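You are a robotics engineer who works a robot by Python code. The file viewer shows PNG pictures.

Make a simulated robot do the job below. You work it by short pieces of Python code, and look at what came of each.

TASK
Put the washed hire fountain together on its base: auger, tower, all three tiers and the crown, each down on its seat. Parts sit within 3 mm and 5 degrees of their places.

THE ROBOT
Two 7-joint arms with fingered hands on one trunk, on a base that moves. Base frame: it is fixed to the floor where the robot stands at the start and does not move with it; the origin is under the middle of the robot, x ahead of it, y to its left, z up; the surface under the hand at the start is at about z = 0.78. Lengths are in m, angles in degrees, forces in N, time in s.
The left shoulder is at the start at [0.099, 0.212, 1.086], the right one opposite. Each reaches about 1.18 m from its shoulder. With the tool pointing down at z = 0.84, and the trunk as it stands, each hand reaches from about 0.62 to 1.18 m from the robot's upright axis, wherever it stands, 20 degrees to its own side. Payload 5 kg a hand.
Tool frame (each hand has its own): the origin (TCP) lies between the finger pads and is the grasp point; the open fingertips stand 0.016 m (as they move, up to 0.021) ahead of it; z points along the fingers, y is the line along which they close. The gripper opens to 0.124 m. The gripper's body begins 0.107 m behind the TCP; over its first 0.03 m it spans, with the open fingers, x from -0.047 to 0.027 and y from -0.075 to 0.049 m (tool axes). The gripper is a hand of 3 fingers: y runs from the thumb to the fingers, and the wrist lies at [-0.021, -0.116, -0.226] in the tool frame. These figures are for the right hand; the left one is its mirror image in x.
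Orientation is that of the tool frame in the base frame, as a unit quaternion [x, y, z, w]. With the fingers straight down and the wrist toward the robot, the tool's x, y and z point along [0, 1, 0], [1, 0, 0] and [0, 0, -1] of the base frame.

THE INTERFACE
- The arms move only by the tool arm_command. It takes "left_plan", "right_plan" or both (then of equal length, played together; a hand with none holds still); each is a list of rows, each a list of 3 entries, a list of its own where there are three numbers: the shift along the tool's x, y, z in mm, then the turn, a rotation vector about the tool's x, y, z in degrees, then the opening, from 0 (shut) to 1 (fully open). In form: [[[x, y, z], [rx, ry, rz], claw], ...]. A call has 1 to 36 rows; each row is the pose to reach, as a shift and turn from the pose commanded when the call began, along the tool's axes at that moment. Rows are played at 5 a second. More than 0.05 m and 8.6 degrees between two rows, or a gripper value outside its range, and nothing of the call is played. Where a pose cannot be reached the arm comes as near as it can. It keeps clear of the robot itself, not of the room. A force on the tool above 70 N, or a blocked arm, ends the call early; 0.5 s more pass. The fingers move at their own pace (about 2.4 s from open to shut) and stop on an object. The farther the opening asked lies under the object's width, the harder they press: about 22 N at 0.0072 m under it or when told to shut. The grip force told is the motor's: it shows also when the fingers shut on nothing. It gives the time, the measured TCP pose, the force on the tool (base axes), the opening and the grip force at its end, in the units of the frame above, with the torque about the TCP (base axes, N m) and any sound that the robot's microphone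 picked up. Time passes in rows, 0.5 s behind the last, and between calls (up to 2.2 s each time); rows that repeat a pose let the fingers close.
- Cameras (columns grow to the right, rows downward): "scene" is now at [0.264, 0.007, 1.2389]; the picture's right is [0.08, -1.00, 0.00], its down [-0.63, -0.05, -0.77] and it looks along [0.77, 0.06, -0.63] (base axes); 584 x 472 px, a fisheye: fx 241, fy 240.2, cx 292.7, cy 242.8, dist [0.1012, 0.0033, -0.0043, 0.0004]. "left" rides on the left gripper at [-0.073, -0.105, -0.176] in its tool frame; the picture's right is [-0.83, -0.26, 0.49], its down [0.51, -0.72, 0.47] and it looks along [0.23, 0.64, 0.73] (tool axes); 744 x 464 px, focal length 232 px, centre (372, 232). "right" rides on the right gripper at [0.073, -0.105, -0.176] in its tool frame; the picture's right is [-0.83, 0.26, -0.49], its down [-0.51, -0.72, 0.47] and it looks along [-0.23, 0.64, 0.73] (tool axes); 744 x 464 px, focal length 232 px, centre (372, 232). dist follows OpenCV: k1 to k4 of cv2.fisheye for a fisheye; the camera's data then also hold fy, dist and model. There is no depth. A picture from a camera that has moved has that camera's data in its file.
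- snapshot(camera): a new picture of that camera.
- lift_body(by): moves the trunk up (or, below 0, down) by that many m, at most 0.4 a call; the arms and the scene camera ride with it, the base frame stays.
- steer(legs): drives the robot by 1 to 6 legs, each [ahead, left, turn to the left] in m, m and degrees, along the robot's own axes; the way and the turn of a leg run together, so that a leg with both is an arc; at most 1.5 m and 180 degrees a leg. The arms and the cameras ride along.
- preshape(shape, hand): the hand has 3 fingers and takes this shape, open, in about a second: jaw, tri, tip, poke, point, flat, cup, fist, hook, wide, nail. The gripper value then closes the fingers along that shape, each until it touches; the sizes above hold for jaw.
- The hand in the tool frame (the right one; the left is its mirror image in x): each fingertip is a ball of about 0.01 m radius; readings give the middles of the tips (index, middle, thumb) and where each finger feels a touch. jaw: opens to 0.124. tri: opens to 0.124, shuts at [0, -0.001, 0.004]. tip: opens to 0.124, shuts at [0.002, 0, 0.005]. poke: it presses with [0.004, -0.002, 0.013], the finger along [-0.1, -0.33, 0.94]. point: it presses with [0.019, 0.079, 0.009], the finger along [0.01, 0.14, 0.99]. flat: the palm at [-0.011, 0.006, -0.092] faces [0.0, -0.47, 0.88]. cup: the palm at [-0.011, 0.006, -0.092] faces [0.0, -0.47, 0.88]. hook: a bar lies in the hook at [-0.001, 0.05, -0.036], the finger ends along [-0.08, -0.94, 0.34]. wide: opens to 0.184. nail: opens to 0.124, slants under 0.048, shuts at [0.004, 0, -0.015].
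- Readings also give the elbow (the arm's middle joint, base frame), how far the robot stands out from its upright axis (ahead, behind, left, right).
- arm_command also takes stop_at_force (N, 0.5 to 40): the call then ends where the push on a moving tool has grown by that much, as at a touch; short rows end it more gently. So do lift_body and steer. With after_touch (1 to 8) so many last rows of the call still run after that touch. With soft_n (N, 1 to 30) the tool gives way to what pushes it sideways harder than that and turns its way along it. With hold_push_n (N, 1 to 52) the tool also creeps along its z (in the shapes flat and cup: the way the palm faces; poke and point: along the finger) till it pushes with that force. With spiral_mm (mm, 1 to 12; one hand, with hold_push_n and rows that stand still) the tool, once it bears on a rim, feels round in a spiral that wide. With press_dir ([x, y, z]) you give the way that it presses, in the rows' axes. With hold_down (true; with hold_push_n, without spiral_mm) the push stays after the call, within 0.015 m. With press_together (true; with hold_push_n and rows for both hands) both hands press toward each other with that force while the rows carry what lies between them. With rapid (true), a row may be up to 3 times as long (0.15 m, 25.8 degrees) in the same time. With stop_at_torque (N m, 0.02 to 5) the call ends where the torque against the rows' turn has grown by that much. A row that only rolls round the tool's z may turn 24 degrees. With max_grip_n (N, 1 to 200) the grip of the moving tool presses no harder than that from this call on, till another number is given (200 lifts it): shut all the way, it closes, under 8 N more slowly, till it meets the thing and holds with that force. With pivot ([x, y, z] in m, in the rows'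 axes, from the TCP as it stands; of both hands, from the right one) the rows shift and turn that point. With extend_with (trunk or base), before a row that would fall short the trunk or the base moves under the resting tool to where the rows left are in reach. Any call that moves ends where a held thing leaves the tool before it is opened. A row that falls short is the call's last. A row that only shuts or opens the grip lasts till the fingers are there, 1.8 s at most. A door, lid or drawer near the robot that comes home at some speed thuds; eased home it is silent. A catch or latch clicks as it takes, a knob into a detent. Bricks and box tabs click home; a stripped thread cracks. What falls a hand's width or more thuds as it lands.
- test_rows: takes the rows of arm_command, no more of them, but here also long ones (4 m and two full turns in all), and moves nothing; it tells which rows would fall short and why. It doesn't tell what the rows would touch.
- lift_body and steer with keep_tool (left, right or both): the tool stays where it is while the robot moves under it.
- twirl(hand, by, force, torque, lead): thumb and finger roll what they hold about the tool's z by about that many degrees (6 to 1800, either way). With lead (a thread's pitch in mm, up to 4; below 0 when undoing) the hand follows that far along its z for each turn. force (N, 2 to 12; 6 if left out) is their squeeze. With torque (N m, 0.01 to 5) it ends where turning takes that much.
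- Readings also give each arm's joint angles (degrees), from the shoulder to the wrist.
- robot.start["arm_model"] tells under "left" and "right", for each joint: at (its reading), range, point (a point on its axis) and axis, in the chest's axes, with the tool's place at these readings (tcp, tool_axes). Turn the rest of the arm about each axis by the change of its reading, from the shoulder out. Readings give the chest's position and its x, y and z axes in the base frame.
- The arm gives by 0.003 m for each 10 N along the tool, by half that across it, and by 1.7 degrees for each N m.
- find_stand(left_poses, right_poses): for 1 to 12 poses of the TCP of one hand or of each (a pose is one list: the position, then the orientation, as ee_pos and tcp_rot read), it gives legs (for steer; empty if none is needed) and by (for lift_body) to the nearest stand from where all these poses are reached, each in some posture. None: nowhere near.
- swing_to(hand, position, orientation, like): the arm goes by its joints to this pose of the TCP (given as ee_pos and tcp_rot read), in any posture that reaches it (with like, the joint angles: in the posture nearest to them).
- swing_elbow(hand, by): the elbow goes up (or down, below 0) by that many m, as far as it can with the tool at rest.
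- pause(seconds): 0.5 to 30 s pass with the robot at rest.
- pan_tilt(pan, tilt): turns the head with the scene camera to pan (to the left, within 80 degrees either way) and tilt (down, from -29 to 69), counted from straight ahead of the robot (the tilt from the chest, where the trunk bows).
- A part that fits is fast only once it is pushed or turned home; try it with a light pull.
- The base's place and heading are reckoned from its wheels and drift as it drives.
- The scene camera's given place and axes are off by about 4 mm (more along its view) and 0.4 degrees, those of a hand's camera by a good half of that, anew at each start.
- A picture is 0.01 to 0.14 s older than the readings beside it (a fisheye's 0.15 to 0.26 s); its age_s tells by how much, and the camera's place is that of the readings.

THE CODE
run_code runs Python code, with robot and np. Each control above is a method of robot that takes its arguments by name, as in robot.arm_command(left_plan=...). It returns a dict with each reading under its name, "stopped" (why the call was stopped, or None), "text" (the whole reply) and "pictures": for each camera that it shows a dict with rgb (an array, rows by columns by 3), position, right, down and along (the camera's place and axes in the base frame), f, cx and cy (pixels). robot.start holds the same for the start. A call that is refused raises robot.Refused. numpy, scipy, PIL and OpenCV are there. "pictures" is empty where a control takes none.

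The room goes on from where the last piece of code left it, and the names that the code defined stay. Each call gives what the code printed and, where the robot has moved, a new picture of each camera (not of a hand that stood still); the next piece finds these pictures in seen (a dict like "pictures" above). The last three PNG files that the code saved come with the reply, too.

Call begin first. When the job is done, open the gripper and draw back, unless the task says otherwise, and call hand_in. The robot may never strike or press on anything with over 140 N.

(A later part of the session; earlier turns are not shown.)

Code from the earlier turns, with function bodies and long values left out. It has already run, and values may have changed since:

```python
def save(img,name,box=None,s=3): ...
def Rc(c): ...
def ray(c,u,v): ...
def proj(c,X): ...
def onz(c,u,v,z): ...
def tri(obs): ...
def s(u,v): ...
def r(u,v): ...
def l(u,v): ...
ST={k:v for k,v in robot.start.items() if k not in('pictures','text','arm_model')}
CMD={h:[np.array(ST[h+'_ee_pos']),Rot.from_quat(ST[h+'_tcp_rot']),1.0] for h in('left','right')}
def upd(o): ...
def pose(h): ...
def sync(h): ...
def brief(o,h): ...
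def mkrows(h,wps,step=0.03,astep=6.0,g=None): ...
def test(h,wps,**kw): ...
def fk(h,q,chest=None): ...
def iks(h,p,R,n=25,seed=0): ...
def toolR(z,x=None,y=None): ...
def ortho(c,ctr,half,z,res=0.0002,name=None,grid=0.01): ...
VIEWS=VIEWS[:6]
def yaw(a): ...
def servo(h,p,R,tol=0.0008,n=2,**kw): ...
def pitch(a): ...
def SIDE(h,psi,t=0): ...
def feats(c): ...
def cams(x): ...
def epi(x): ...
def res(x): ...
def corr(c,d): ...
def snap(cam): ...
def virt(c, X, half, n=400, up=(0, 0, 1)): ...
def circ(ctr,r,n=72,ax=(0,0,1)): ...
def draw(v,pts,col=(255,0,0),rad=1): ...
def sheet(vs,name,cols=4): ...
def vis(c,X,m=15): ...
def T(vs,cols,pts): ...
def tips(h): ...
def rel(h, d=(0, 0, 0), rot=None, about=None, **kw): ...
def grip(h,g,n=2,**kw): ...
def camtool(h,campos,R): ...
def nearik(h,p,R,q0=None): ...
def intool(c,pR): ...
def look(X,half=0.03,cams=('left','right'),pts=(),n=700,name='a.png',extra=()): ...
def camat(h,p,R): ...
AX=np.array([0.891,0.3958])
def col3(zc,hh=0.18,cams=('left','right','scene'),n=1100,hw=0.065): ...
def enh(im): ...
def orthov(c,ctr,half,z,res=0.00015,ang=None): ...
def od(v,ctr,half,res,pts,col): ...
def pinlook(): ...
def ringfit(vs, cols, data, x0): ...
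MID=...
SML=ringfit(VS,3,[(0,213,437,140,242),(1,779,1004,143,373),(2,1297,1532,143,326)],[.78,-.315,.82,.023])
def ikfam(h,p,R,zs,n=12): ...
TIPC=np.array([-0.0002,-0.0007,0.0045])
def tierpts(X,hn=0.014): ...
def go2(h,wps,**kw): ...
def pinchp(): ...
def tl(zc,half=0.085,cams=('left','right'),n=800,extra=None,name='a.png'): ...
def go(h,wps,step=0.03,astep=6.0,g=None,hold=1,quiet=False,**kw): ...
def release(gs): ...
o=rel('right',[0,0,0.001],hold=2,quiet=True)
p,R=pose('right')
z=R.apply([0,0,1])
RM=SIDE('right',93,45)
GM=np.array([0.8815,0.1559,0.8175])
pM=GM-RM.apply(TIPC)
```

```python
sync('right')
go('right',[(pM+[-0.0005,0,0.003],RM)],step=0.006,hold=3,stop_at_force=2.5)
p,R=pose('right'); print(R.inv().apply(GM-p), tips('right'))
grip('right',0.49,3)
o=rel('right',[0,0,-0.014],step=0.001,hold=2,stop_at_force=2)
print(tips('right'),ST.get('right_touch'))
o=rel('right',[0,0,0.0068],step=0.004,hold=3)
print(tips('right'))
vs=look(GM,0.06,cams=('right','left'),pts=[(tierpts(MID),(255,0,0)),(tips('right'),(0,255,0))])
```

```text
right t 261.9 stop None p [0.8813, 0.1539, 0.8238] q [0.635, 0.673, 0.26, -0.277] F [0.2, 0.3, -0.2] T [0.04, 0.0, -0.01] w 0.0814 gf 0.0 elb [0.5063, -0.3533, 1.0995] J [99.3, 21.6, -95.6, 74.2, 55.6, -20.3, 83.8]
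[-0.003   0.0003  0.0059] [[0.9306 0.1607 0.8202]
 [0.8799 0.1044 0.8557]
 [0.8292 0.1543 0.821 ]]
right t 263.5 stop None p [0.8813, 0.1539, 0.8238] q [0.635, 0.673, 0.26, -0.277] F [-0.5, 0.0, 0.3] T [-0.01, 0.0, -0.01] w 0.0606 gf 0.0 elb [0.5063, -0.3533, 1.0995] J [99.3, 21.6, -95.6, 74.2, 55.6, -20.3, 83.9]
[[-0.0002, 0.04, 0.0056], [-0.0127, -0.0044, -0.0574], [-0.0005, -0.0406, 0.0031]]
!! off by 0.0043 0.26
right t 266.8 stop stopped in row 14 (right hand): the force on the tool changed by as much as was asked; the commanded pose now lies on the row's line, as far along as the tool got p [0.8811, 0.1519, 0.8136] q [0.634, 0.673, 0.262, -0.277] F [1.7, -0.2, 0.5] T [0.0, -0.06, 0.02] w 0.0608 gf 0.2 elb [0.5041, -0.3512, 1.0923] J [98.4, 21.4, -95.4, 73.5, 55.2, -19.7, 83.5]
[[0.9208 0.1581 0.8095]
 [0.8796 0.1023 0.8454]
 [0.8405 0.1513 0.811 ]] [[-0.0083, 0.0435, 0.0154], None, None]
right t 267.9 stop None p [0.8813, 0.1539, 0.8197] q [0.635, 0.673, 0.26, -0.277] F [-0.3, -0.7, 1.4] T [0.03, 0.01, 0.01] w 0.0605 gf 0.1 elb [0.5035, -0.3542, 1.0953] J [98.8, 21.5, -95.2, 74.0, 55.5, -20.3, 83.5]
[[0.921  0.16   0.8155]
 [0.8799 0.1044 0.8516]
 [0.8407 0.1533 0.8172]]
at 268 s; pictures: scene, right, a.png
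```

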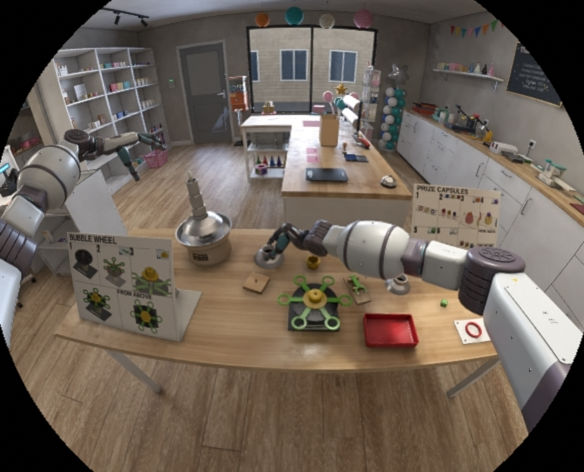

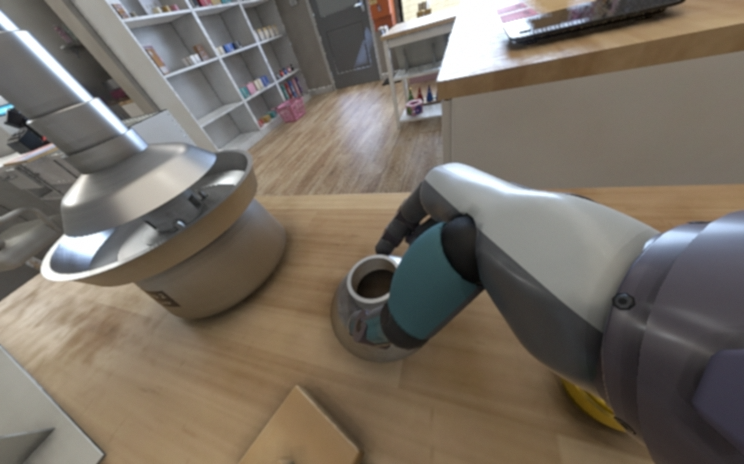

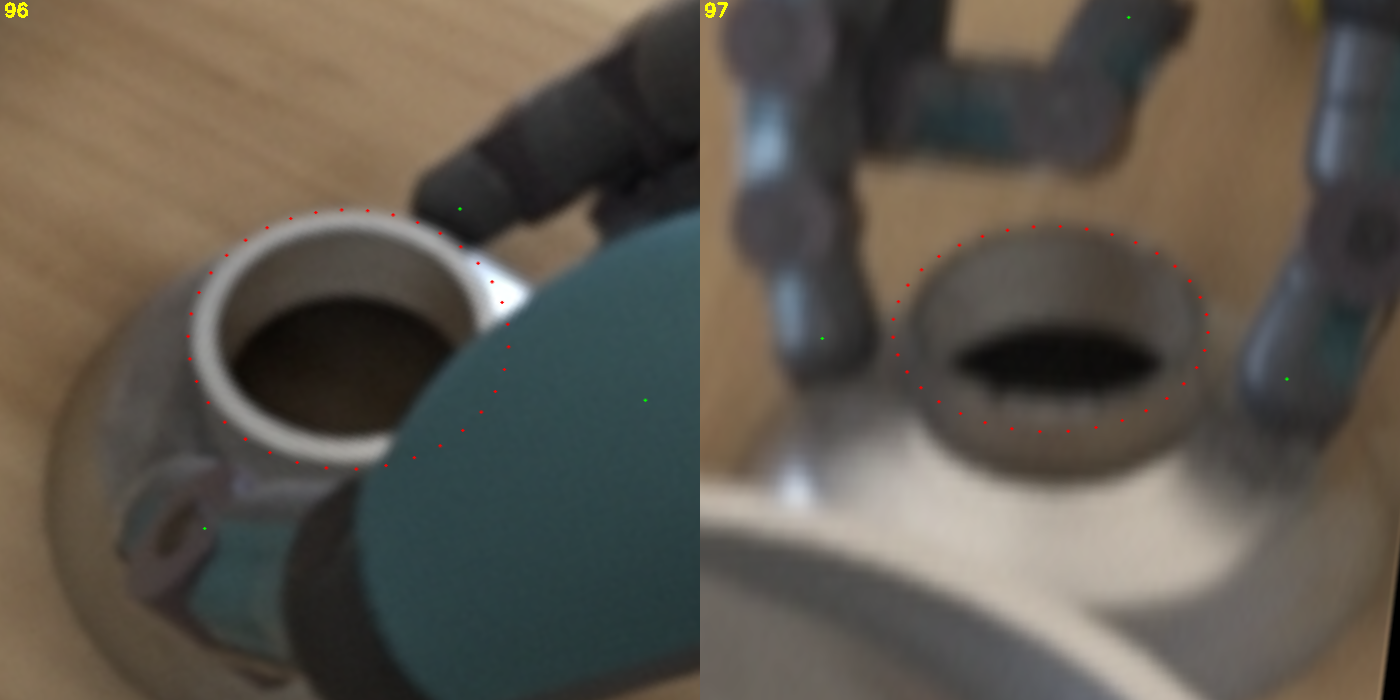

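```python
o=grip('right',0.0,6,max_grip_n=6); print(ST.get('right_touch'),ST['right_mean force'])
o=grip('right',0.0,4,max_grip_n=17); print(ST.get('right_touch'),ST['right_mean force'],tips('right'))
ca=snap('right')
o=rel('right',[0,0,0.03],step=0.005,hold=4); print(ST.get('right_touch'),ST['right_mean force'])
cb=snap('right'); cs=snap('left')
vs=[virt(intool(c,c['R']),[-0.015,0,0.015],0.08,600,up=(0.707,0,-0.707)) for c in (ca,cb,cs)]
p,R=ca['R']
for v in vs: draw(v,R.inv().apply(np.r_[circ(MID[:3],MID[3],36),circ([MID[0],MID[1],0.780],0.0587,72)]-p),rad=1)
sheet(vs,'a.png',3)
```

```text
right t 270.1 stop None p [0.8812, 0.154, 0.8196] q [0.635, 0.673, 0.26, -0.277] F [0.2, 0.5, -0.3] T [0.01, -0.01, -0.02] w 0.0476 gf 6.2 elb [0.5035, -0.3542, 1.0953] J [98.7, 21.5, -95.2, 74.0, 55.5, -20.3, 83.5]
[[0.0014, 0.0322, 0.0056], [-0.013, -0.0032, -0.0711], [0.0002, -0.035, 0.0031]]
[[-0.0016, 0.0249, 0.0037], None, [-0.0003, -0.027, 0.003]] [-0.04, 0.05, 0.02]
right t 271.0 stop None p [0.8812, 0.154, 0.8197] q [0.635, 0.673, 0.26, -0.277] F [0.1, 0.4, 0.0] T [-0.01, 0.05, 0.02] w 0.0445 gf 16.7 elb [0.5044, -0.3511, 1.0942] J [98.8, 21.5, -95.2, 74.0, 55.6, -20.3, 83.4]
[[0.0018, 0.0309, 0.0043], [-0.0127, -0.0021, -0.0707], [-0.0001, -0.0341, 0.0041]]
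[[0.0001, 0.0248, 0.0036], None, [-0.0003, -0.0261, 0.0031]] [0.0, 0.06, 0.23] [[0.9118 0.1601 0.8178]
 [0.8826 0.0953 0.8611]
 [0.847  0.1548 0.8168]]
right t 273.1 stop None p [0.881, 0.153, 0.8499] q [0.635, 0.673, 0.26, -0.277] F [1.1, 0.0, -1.2] T [0.04, -0.02, -0.01] w 0.0441 gf 16.8 elb [0.5046, -0.3596, 1.1052] J [100.4, 22.5, -94.2, 76.2, 56.7, -22.5, 83.2]
[[-0.0003, 0.0243, 0.0042], None, [-0.0003, -0.0261, 0.0032]] [0.17, 0.05, -0.47]
at 273 s; pictures: scene, right, a.png
```

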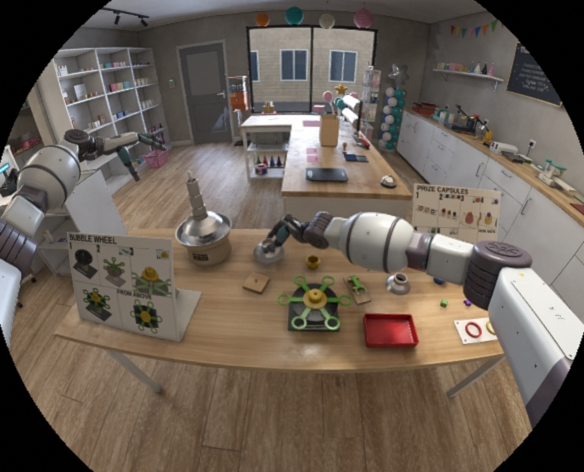

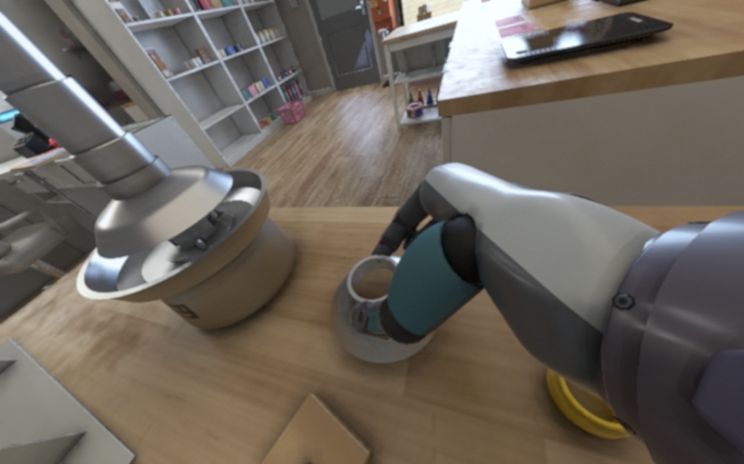

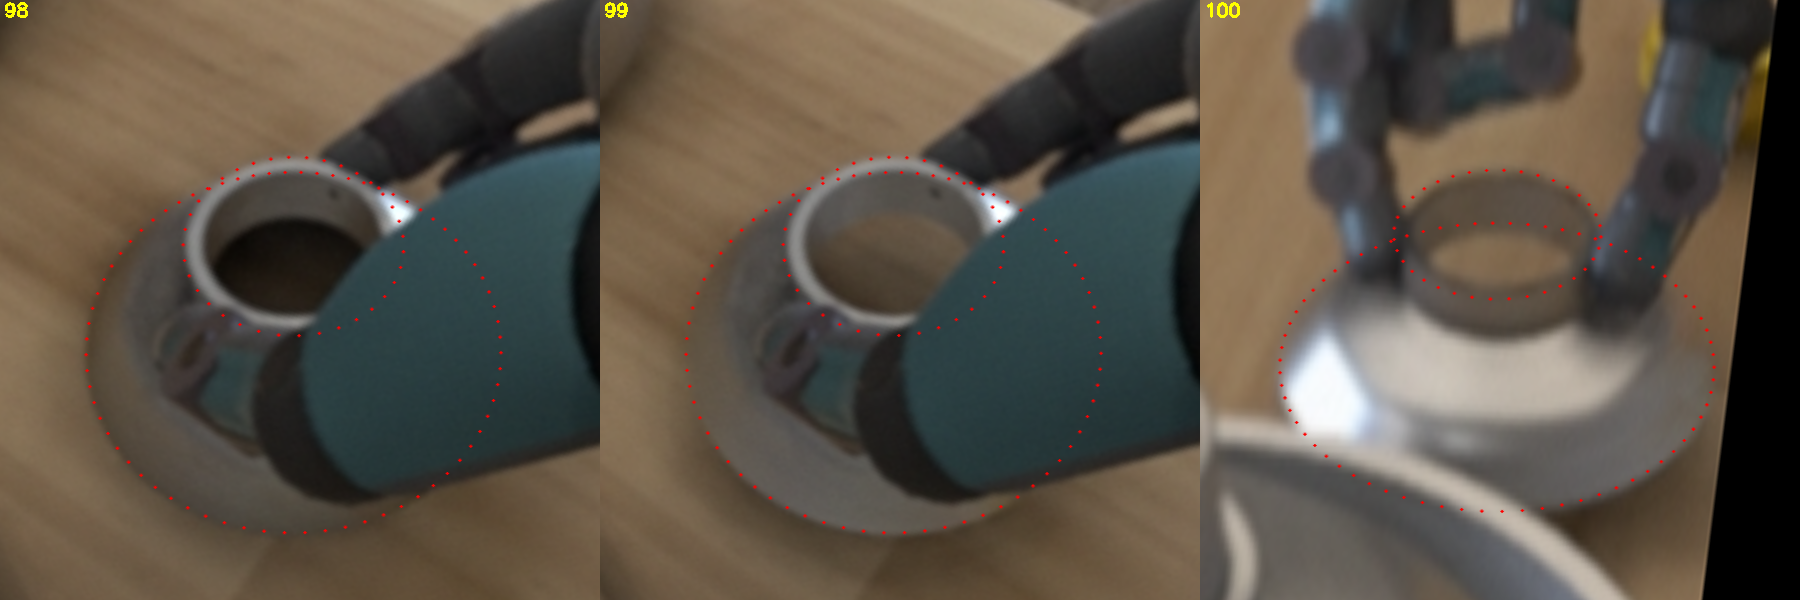

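```python
PIN=np.array([-0.0003,-0.001,0.0037])
RP=SIDE('right',85,45)
sync('right')
go('right',[([0.88,0.16,1.0],RM),([0.885,0.2,1.195],RP)],step=0.02,hold=1); print(ST.get('right_touch'))
sync('right')
go('right',[(np.r_[AX,1.19]-RP.apply(PIN),RP)],step=0.015,hold=2)
sync('right')
go('right',[(np.r_[AX,1.12]-RP.apply(PIN),RP)],step=0.008,hold=3,stop_at_force=2.5); print(pinchp())
z=pinchp()[2]
vs=tl(1.10,half=0.07,extra=np.r_[circ([*AX,z+0.006],0.0265,36),circ([*AX,z-0.037],0.0587,72)])
```

```text
right t 277.4 stop None p [0.8858, 0.1991, 1.1935] q [0.681, 0.623, 0.282, -0.26] F [0.6, 0.5, -0.8] T [-0.01, 0.01, 0.01] w 0.044 gf 17.6 elb [0.5314, -0.3432, 1.2891] J [122.9, 20.3, -86.7, 83.7, 65.8, -47.0, 95.1]
[[0.0008, 0.0247, 0.0038], None, [0.0002, -0.0276, 0.0024]]
!! off by 0.0045 0.49
right t 280.7 stop None p [0.8911, 0.3924, 1.1972] q [0.683, 0.622, 0.285, -0.257] F [0.5, -0.3, -1.6] T [-0.03, 0.01, 0.01] w 0.044 gf 16.9 elb [0.5429, -0.1581, 1.2952] J [123.6, -2.2, -86.7, 63.3, 62.5, -47.8, 98.2]
right t 284.5 stop None p [0.8914, 0.3937, 1.1214] q [0.68, 0.626, 0.283, -0.258] F [-0.4, 0.0, -0.4] T [0.02, 0.0, 0.03] w 0.044 gf 17.2 elb [0.5457, -0.16, 1.2571] J [118.6, -1.9, -89.8, 64.1, 57.5, -43.7, 101.3]
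[0.8906 0.3962 1.1186]
at 285 s; pictures: scene, right, a.png
```

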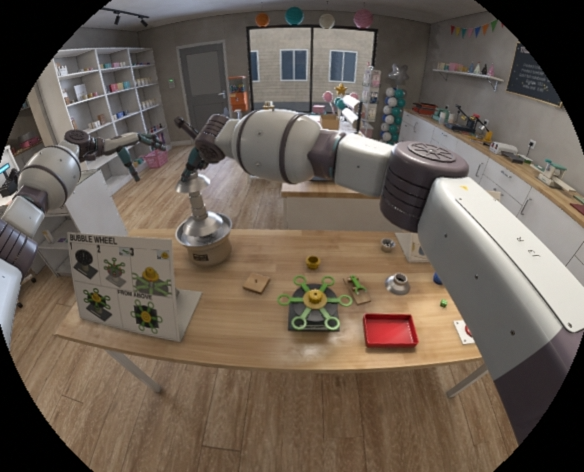

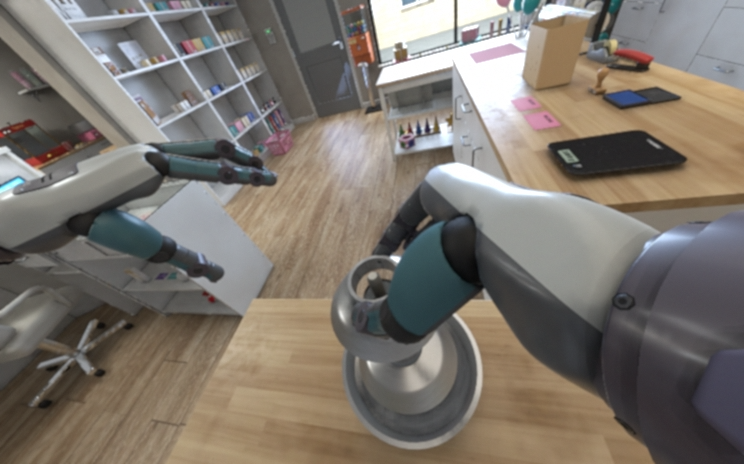

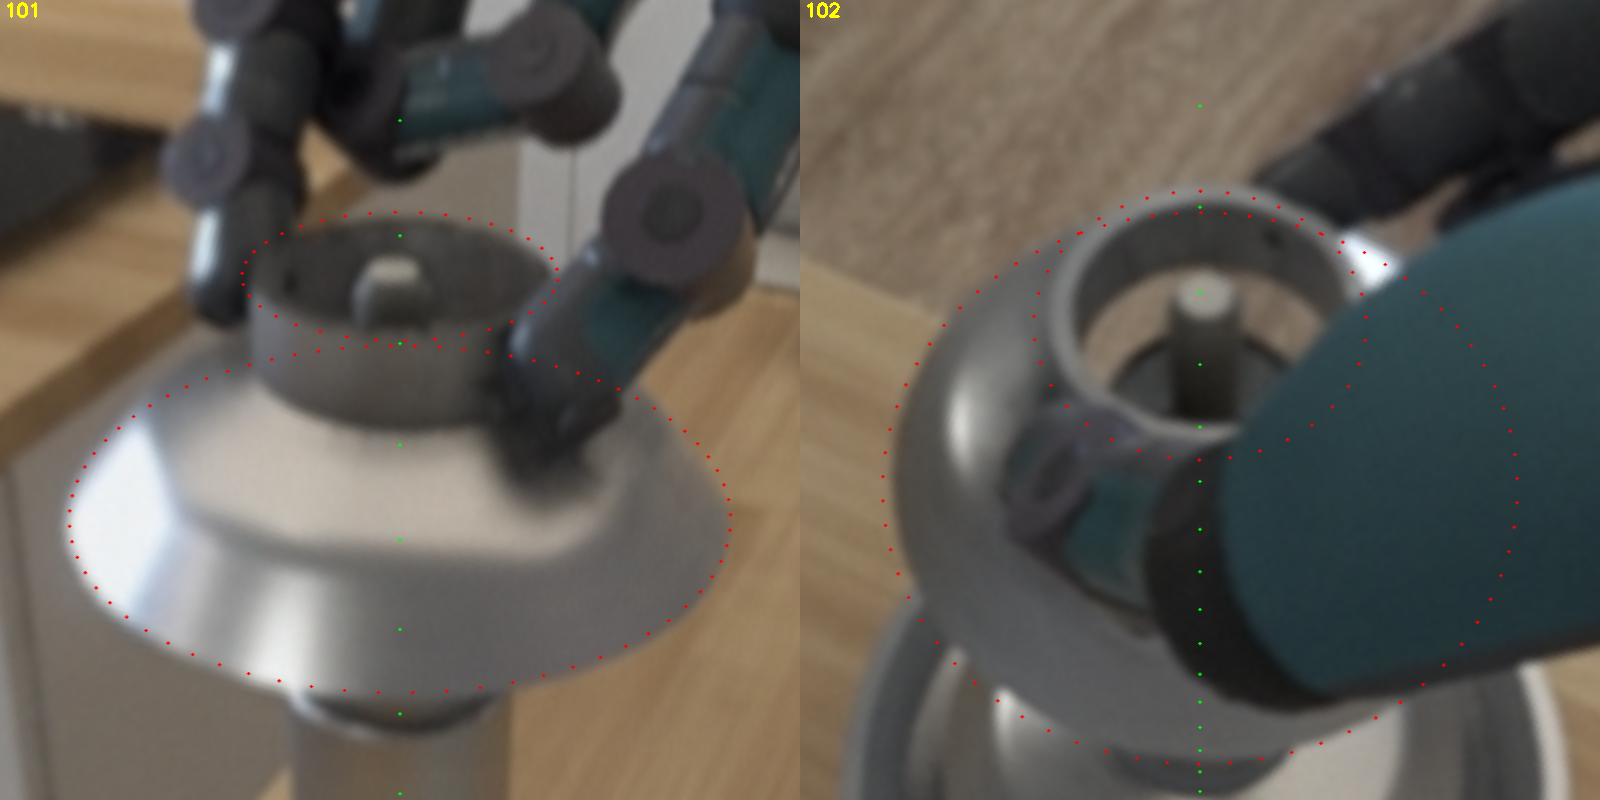

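```python
o=rel('right',[0,0,-0.053],step=0.004,hold=3,stop_at_force=2.5); print(pinchp(),ST.get('right_mean force'),ST.get('right_touch'))
z=pinchp()[2]
vs=tl(z,half=0.065,extra=np.r_[circ([*AX,z+0.006],0.0265,36),circ([*AX,z-0.037],0.0587,72)])
```

```text
right t 288.1 stop None p [0.8919, 0.394, 1.0676] q [0.68, 0.626, 0.283, -0.258] F [-0.6, -0.6, -0.6] T [-0.02, 0.0, -0.03] w 0.0449 gf 16.7 elb [0.5491, -0.1591, 1.2275] J [114.9, -2.1, -91.2, 63.7, 53.3, -41.3, 103.4]
[0.8911 0.3965 1.0648] [0.16, -0.23, -1.17] [[0.0001, 0.0255, 0.0048], None, [0.0005, -0.0249, 0.0033]]
at 288 s; pictures: scene, right, a.png
```

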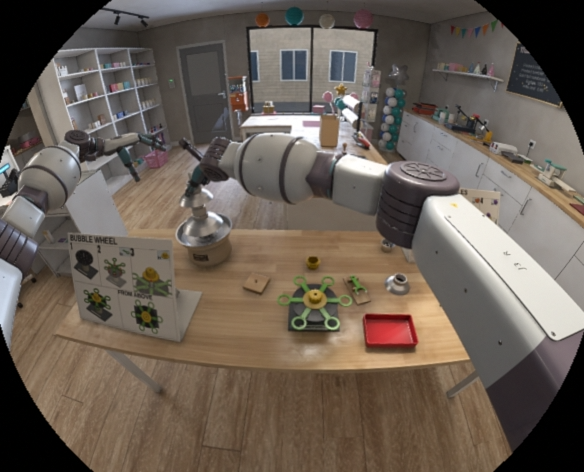

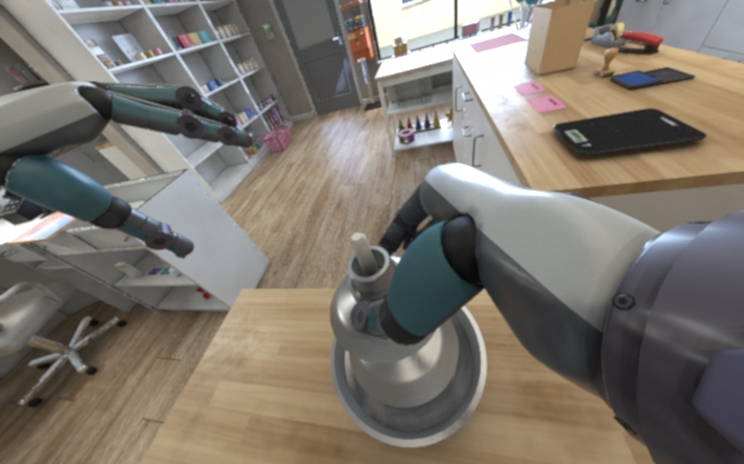

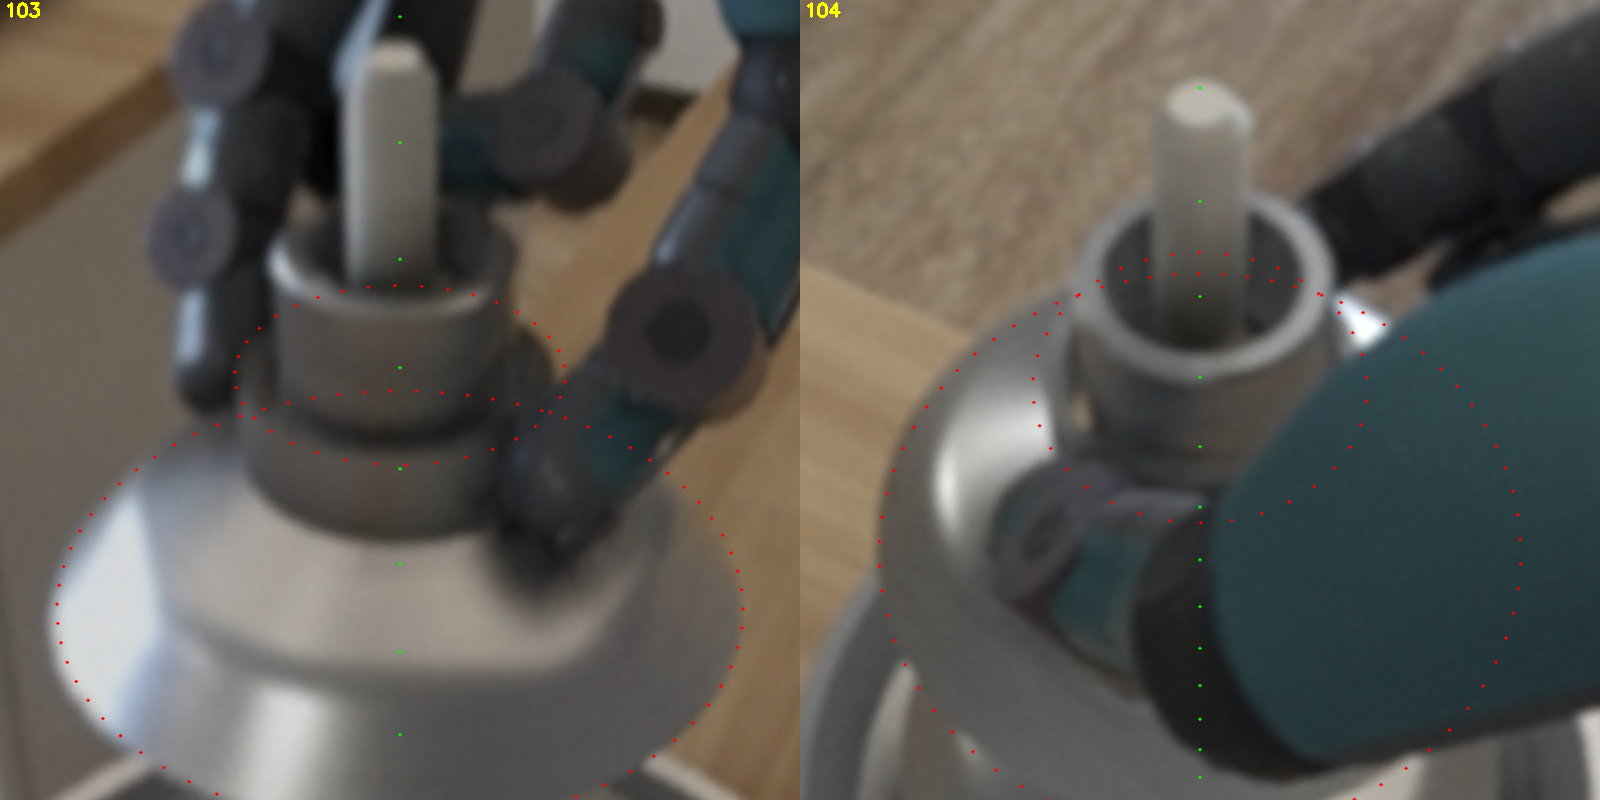

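```python
o=rel('right',[0.0006,0,-0.003],step=0.003,hold=1,quiet=True)
o=rel('right',[0,0,-0.03],step=0.0015,hold=2,stop_at_force=2.5); print(pinchp(),ST.get('right_mean force'),ST.get('right_touch'))
if not o['stopped']:
    o=rel('right',[0,0,-0.03],step=0.0015,hold=2,stop_at_force=3); print(pinchp(),ST.get('right_mean force'),ST.get('right_touch'))
z=pinchp()[2]
vs=tl(z,half=0.075,extra=np.r_[circ([*AX,z+0.006],0.0265,36),circ([*AX,z-0.037],0.0587,72)])
```

```text
right t 293.9 stop None p [0.8926, 0.3929, 1.0347] q [0.68, 0.626, 0.283, -0.258] F [-0.2, 0.5, -1.5] T [0.02, 0.03, 0.01] w 0.0451 gf 17.3 elb [0.5469, -0.1584, 1.2105] J [113.4, -2.2, -92.6, 63.4, 51.1, -39.7, 105.0]
[0.8918 0.3954 1.0319] [-0.21, 1.09, -0.76] [[0.0002, 0.0246, 0.0039], None, [-0.0013, -0.0244, 0.0015]]
!! off by 0.0096 0.16
right t 297.7 stop stopped in row 17 (right hand): the force on the tool changed by as much as was asked; the commanded pose now lies on the row's line, as far along as the tool got p [0.8907, 0.3943, 1.014] q [0.68, 0.626, 0.284, -0.257] F [0.1, 1.0, 0.4] T [-0.02, -0.05, -0.02] w 0.0451 gf 17.2 elb [0.5463, -0.1564, 1.1938] J [111.6, -2.4, -92.5, 62.9, 49.1, -39.0, 105.5]
[0.8899 0.3968 1.0112] None [[0.0009, 0.0256, 0.0039], None, [0.0001, -0.0249, 0.0018]]
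at 298 s; pictures: scene, right, a.png
```

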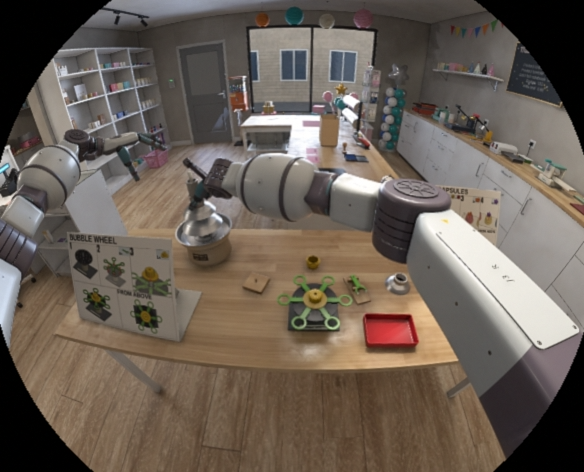

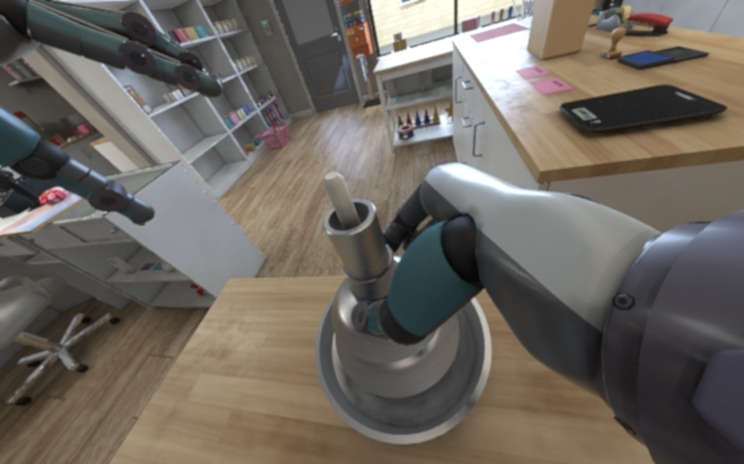

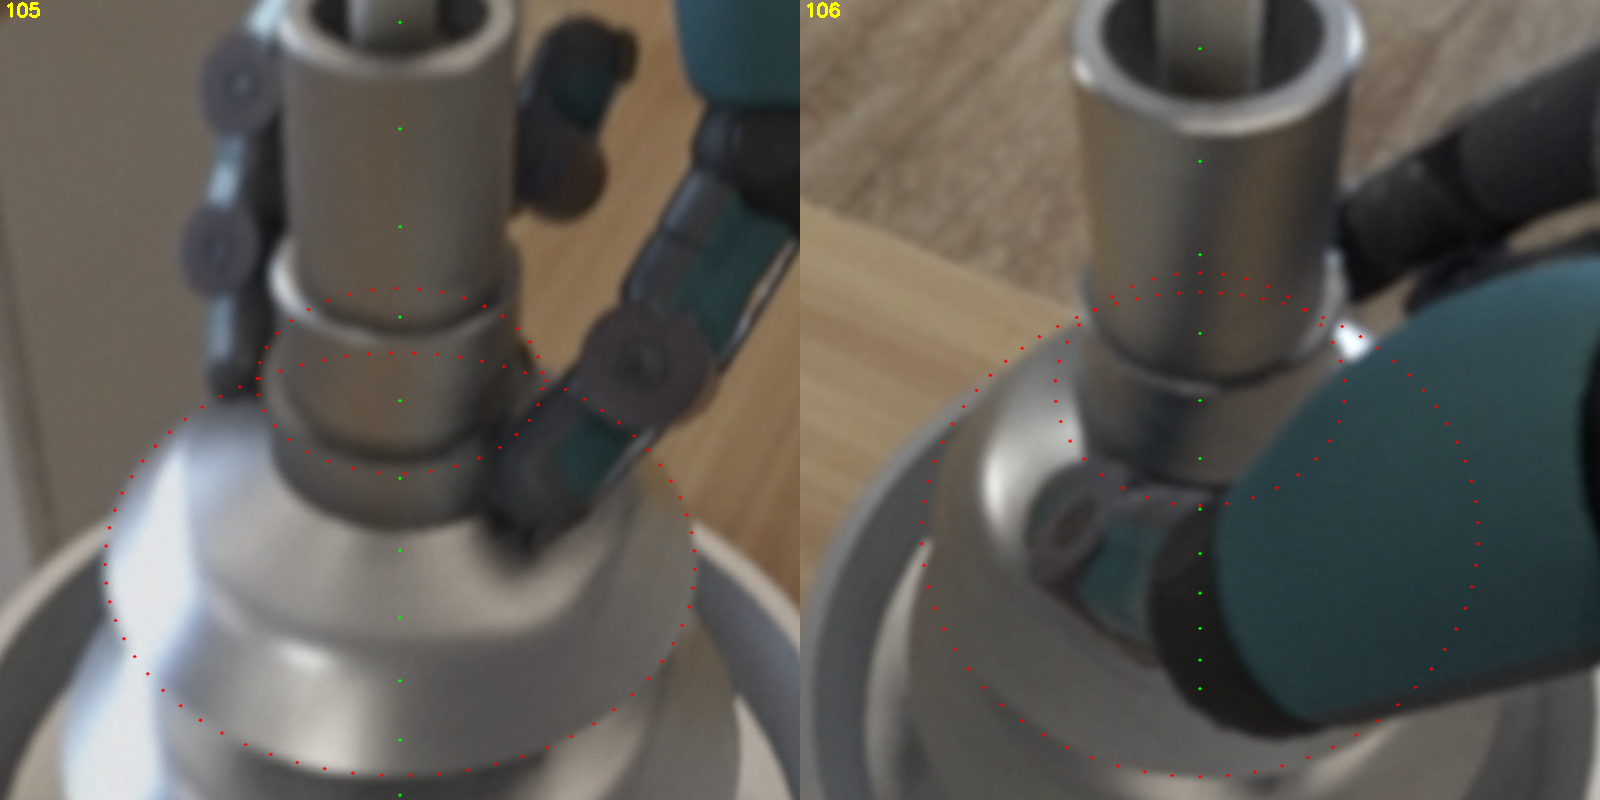

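```python
o=rel('right',[0,0.0007,0],hold=2,quiet=True); print(pinchp(),ST.get('right_mean force'))
o=rel('right',[0,0,-0.004],step=0.001,hold=3,stop_at_force=4); o=upd(robot.pause(seconds=0.6)); print(pinchp(),ST.get('right_mean force'))
if pinchp()[2]>1.0075:
    o=rel('right',[0,0,0.0007],hold=2,quiet=True); print(pinchp(),ST.get('right_mean force'))
    release((0.38,0.44,0.52,0.6,0.65,0.65))
    p,R=pose('right'); z=R.apply([0,0,1])
    rel('right',-0.02*z+[0,-0.005,0.003],step=0.008,hold=0,quiet=True,stop_at_force=4)
    rel('right',-0.07*z+[0,-0.02,0],step=0.02,hold=3)
vs=tl(1.0,half=0.09,extra=np.r_[circ([*AX,1.016],0.0265,36),circ([*AX,0.973],0.0587,72),circ([*AX,0.9188],0.073,72)])
```

```text
[0.8898 0.3969 1.0113] [-0.16, 0.09, 0.17]
!! off by 0.0039 0.0
right t 299.8 stop stopped in row 4 (right hand): the force on the tool changed by as much as was asked; the commanded pose now lies on the row's line, as far along as the tool got p [0.8905, 0.3943, 1.014] q [0.68, 0.626, 0.283, -0.258] F [-0.4, 0.1, 1.4] T [0.02, 0.03, 0.01] w 0.0443 gf 17.1 elb [0.5463, -0.1564, 1.1938] J [111.5, -2.4, -92.3, 62.8, 49.1, -39.1, 105.3]
[0.8898 0.3969 1.0112] [-0.04, 0.14, 0.99]
[0.8898 0.3969 1.0112] [-0.03, 0.33, 1.02]
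right t 304.0 stop None p [0.8907, 0.3944, 1.0136] q [0.68, 0.626, 0.283, -0.258] F [-0.8, 0.5, 0.3] T [0.0, 0.0, 0.01] w 0.0803 gf 0.1 elb [0.5463, -0.1564, 1.1938] J [111.5, -2.4, -92.4, 62.8, 49.0, -39.0, 105.3]
right t 307.3 stop None p [0.8854, 0.3078, 1.081] q [0.679, 0.627, 0.281, -0.26] F [-0.4, 0.3, -0.4] T [-0.01, 0.01, 0.01] w 0.0803 gf 0.1 elb [0.5517, -0.2501, 1.2336] J [115.8, 8.8, -90.3, 75.4, 54.1, -42.6, 102.9]
at 307 s; pictures: scene, right, a.png
```

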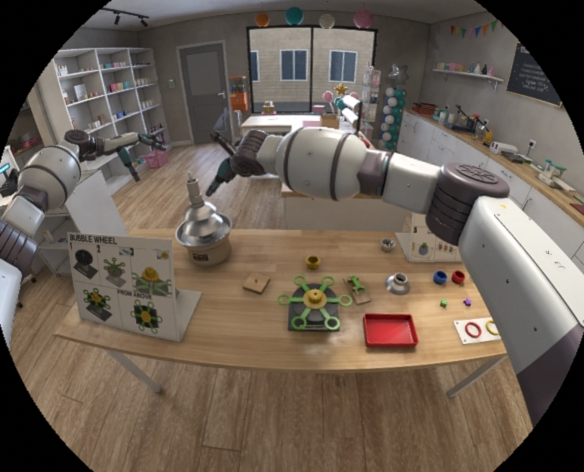

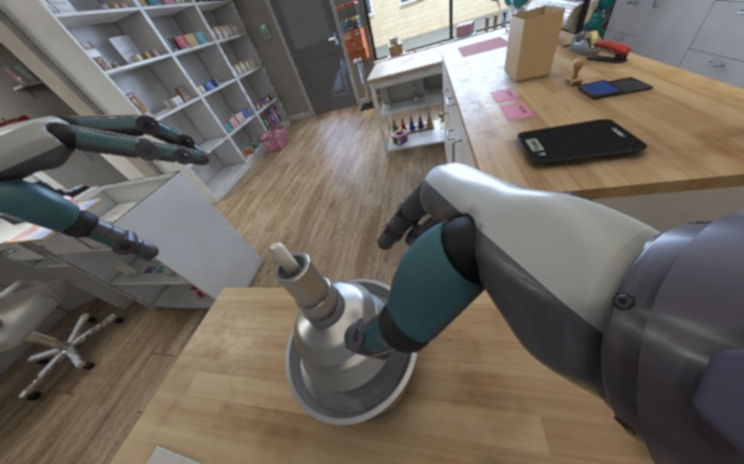

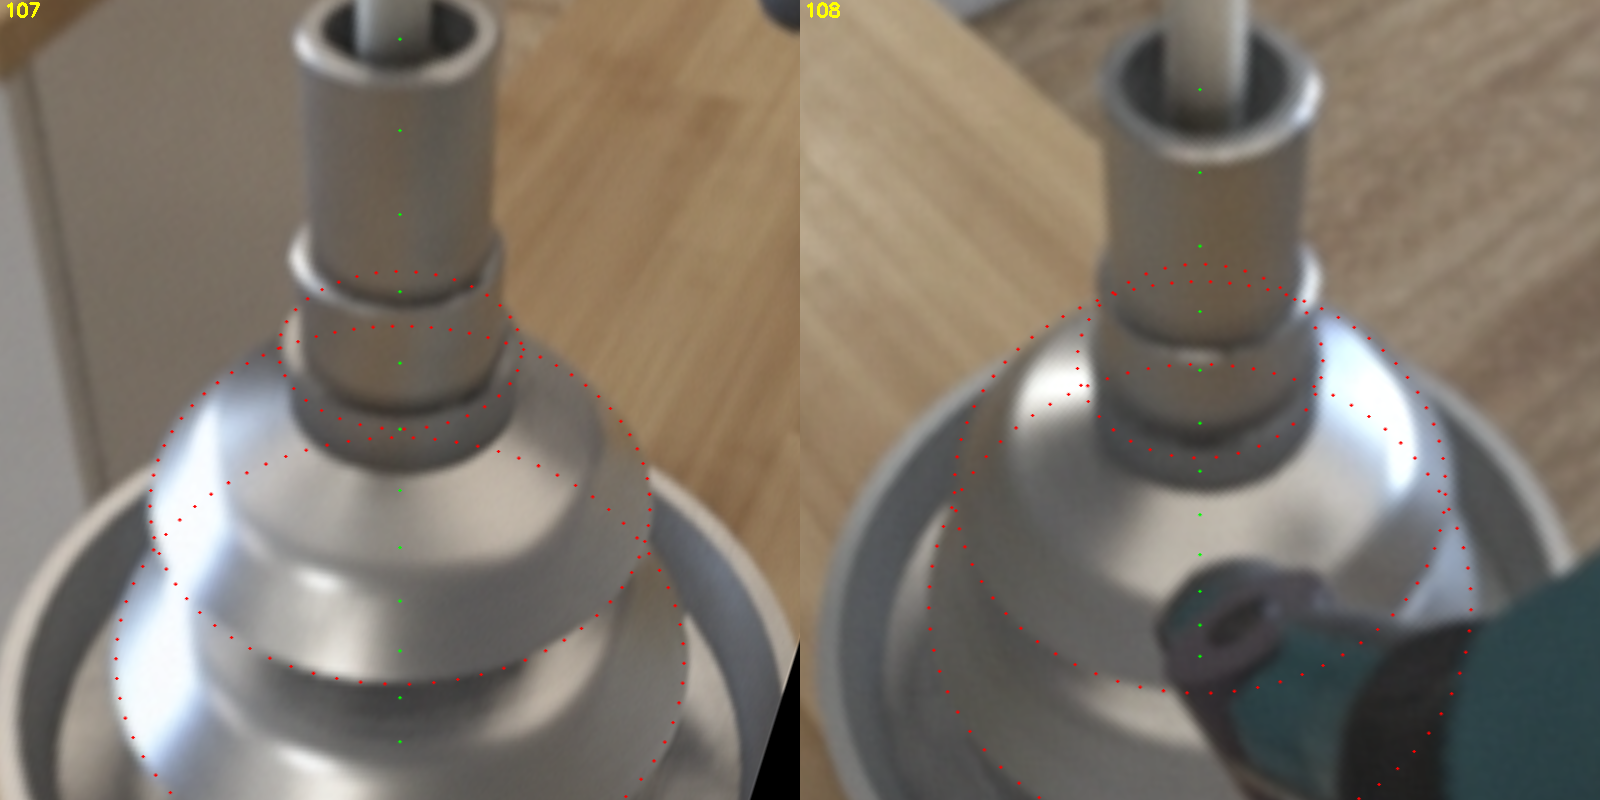

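```python
RS=SIDE('right',60,45)
GS=np.array([0.7706,-0.3111,0.8122]); pS=GS-RS.apply(TIPC)
sync('right')
test('right',[([0.85,0.1,1.1],SIDE('right',80,45)),(pS+[0,0,0.2],RS),(pS,RS),(pS+[0,0,0.2],RS),(np.r_[AX,1.2],SIDE('right',85,45))])
go('right',[([0.85,0.1,1.1],SIDE('right',80,45)),(pS+[0,0,0.2],RS)],hold=1,g=0.6)
print(fk('right',ST['right_joint angles'])[2][3:6])
snap('right')
sync('right')
go('right',[(pS+[0,0,0.035],RS)],step=0.015,hold=3)
print(fk('right',ST['right_joint angles'])[2][3:6])
vs=look(GS+[0,0,0.015],0.07,cams=('right','scene'),pts=[(tierpts(SML),(255,0,0)),(tips('right'),(0,255,0))])
```

```text
every row is in reach
right fingertips at the last pose, as now bent (base frame): [[0.942, 0.393, 1.196], [0.883, 0.345, 1.23], [0.842, 0.401, 1.197]]
right t 312.6 stop None p [0.7697, -0.3131, 1.0172] q [0.799, 0.461, 0.333, -0.193] F [0.9, 0.3, 0.1] T [0.02, -0.02, 0.0] w 0.0739 gf 0.0 elb [0.2276, -0.6644, 1.217] J [108.7, 75.3, -91.1, 115.5, 45.3, -36.9, 108.2]
[[ 0.2264 -0.6653  1.2205]
 [ 0.3557 -0.6015  1.1992]
 [ 0.582  -0.4077  1.1614]]
!! off by 0.0049 0.21
right t 315.6 stop None p [0.7677, -0.3182, 0.8488] q [0.8, 0.463, 0.33, -0.191] F [0.6, 0.3, -0.1] T [0.0, 0.0, 0.03] w 0.0739 gf 0.1 elb [0.2453, -0.6524, 1.16] J [93.0, 70.6, -91.9, 108.1, 19.3, -27.8, 126.3]
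[[ 0.2463 -0.65    1.1598]
 [ 0.3664 -0.5926  1.1007]
 [ 0.5798 -0.4098  0.9946]]
at 316 s; pictures: scene, right, a.png
```

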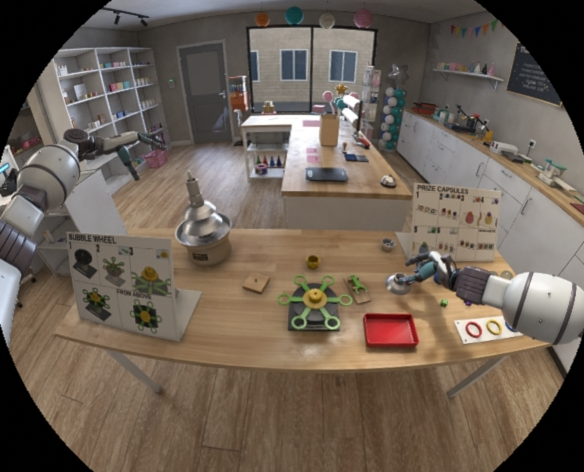

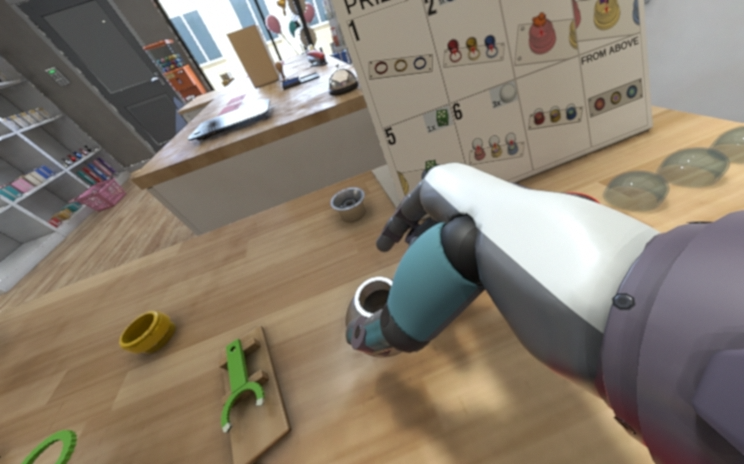

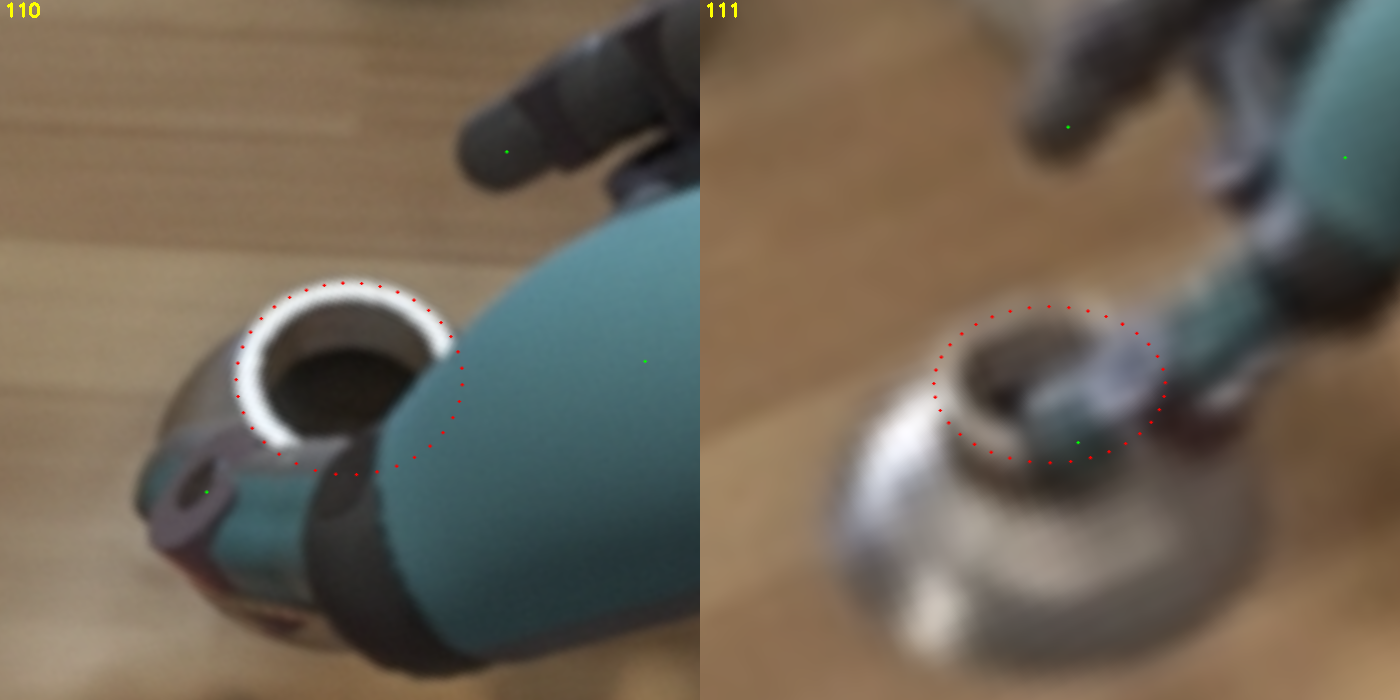

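```python
sync('right')
go('right',[(pS+[0,0,0.003],RS)],step=0.006,hold=3,stop_at_force=2.5)
p,R=pose('right'); print(R.inv().apply(GS-p), tips('right'))
grip('right',0.43,3)
o=rel('right',[0,0,-0.014],step=0.001,hold=2,stop_at_force=2)
print(tips('right'),ST.get('right_touch'))
o=rel('right',[0,0,0.007],step=0.004,hold=3)
print(tips('right'),(tips('right')[0]+tips('right')[2])/2)
vs=look(GS,0.06,cams=('right','scene'),pts=[(tierpts(SML),(255,0,0)),(tips('right'),(0,255,0))])
```

```text
right t 317.6 stop None p [0.7713, -0.3135, 0.8191] q [0.803, 0.46, 0.33, -0.188] F [0.2, -0.8, 0.1] T [-0.02, 0.02, 0.02] w 0.0739 gf 0.1 elb [0.2562, -0.6418, 1.1461] J [88.6, 68.4, -90.6, 105.5, 13.5, -27.3, 130.8]
[-0.0036 -0.0018  0.0061] [[ 0.814  -0.3345  0.8156]
 [ 0.7425 -0.3531  0.8501]
 [ 0.731  -0.2868  0.8164]]
right t 319.0 stop None p [0.7714, -0.3135, 0.8191] q [0.803, 0.46, 0.33, -0.188] F [0.1, 0.8, -0.3] T [0.02, 0.0, 0.0] w 0.052 gf 0.0 elb [0.2562, -0.6418, 1.1461] J [88.6, 68.4, -90.6, 105.5, 13.5, -27.3, 130.8]
[[-0.0003, 0.0354, 0.0043], [-0.013, -0.0053, -0.0572], [-0.0004, -0.0367, 0.0023]]
!! off by 0.0032 0.15
right t 322.4 stop stopped in row 14 (right hand): the force on the tool changed by as much as was asked; the commanded pose now lies on the row's line, as far along as the tool got p [0.7698, -0.314, 0.8078] q [0.802, 0.46, 0.331, -0.188] F [0.4, -0.1, 0.7] T [0.02, 0.03, -0.02] w 0.052 gf 0.1 elb [0.2574, -0.6402, 1.1359] J [87.0, 67.8, -89.8, 104.6, 12.1, -26.9, 131.6]
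[[ 0.8018 -0.3295  0.8046]
 [ 0.7401 -0.354   0.8392]
 [ 0.7382 -0.2923  0.8053]] [None, None, [-0.0053, -0.0329, 0.0089]]
right t 323.4 stop None p [0.7713, -0.314, 0.8131] q [0.803, 0.46, 0.33, -0.188] F [-0.1, -1.0, 0.7] T [-0.01, 0.01, 0.02] w 0.0517 gf 0.1 elb [0.2554, -0.6402, 1.1395] J [87.7, 68.1, -89.9, 105.1, 13.2, -27.2, 130.7]
[[ 0.8033 -0.3295  0.8099]
 [ 0.7416 -0.3539  0.8447]
 [ 0.7408 -0.2939  0.8114]] [ 0.772  -0.3117  0.8106]
at 323 s; pictures: scene, right, a.png
```

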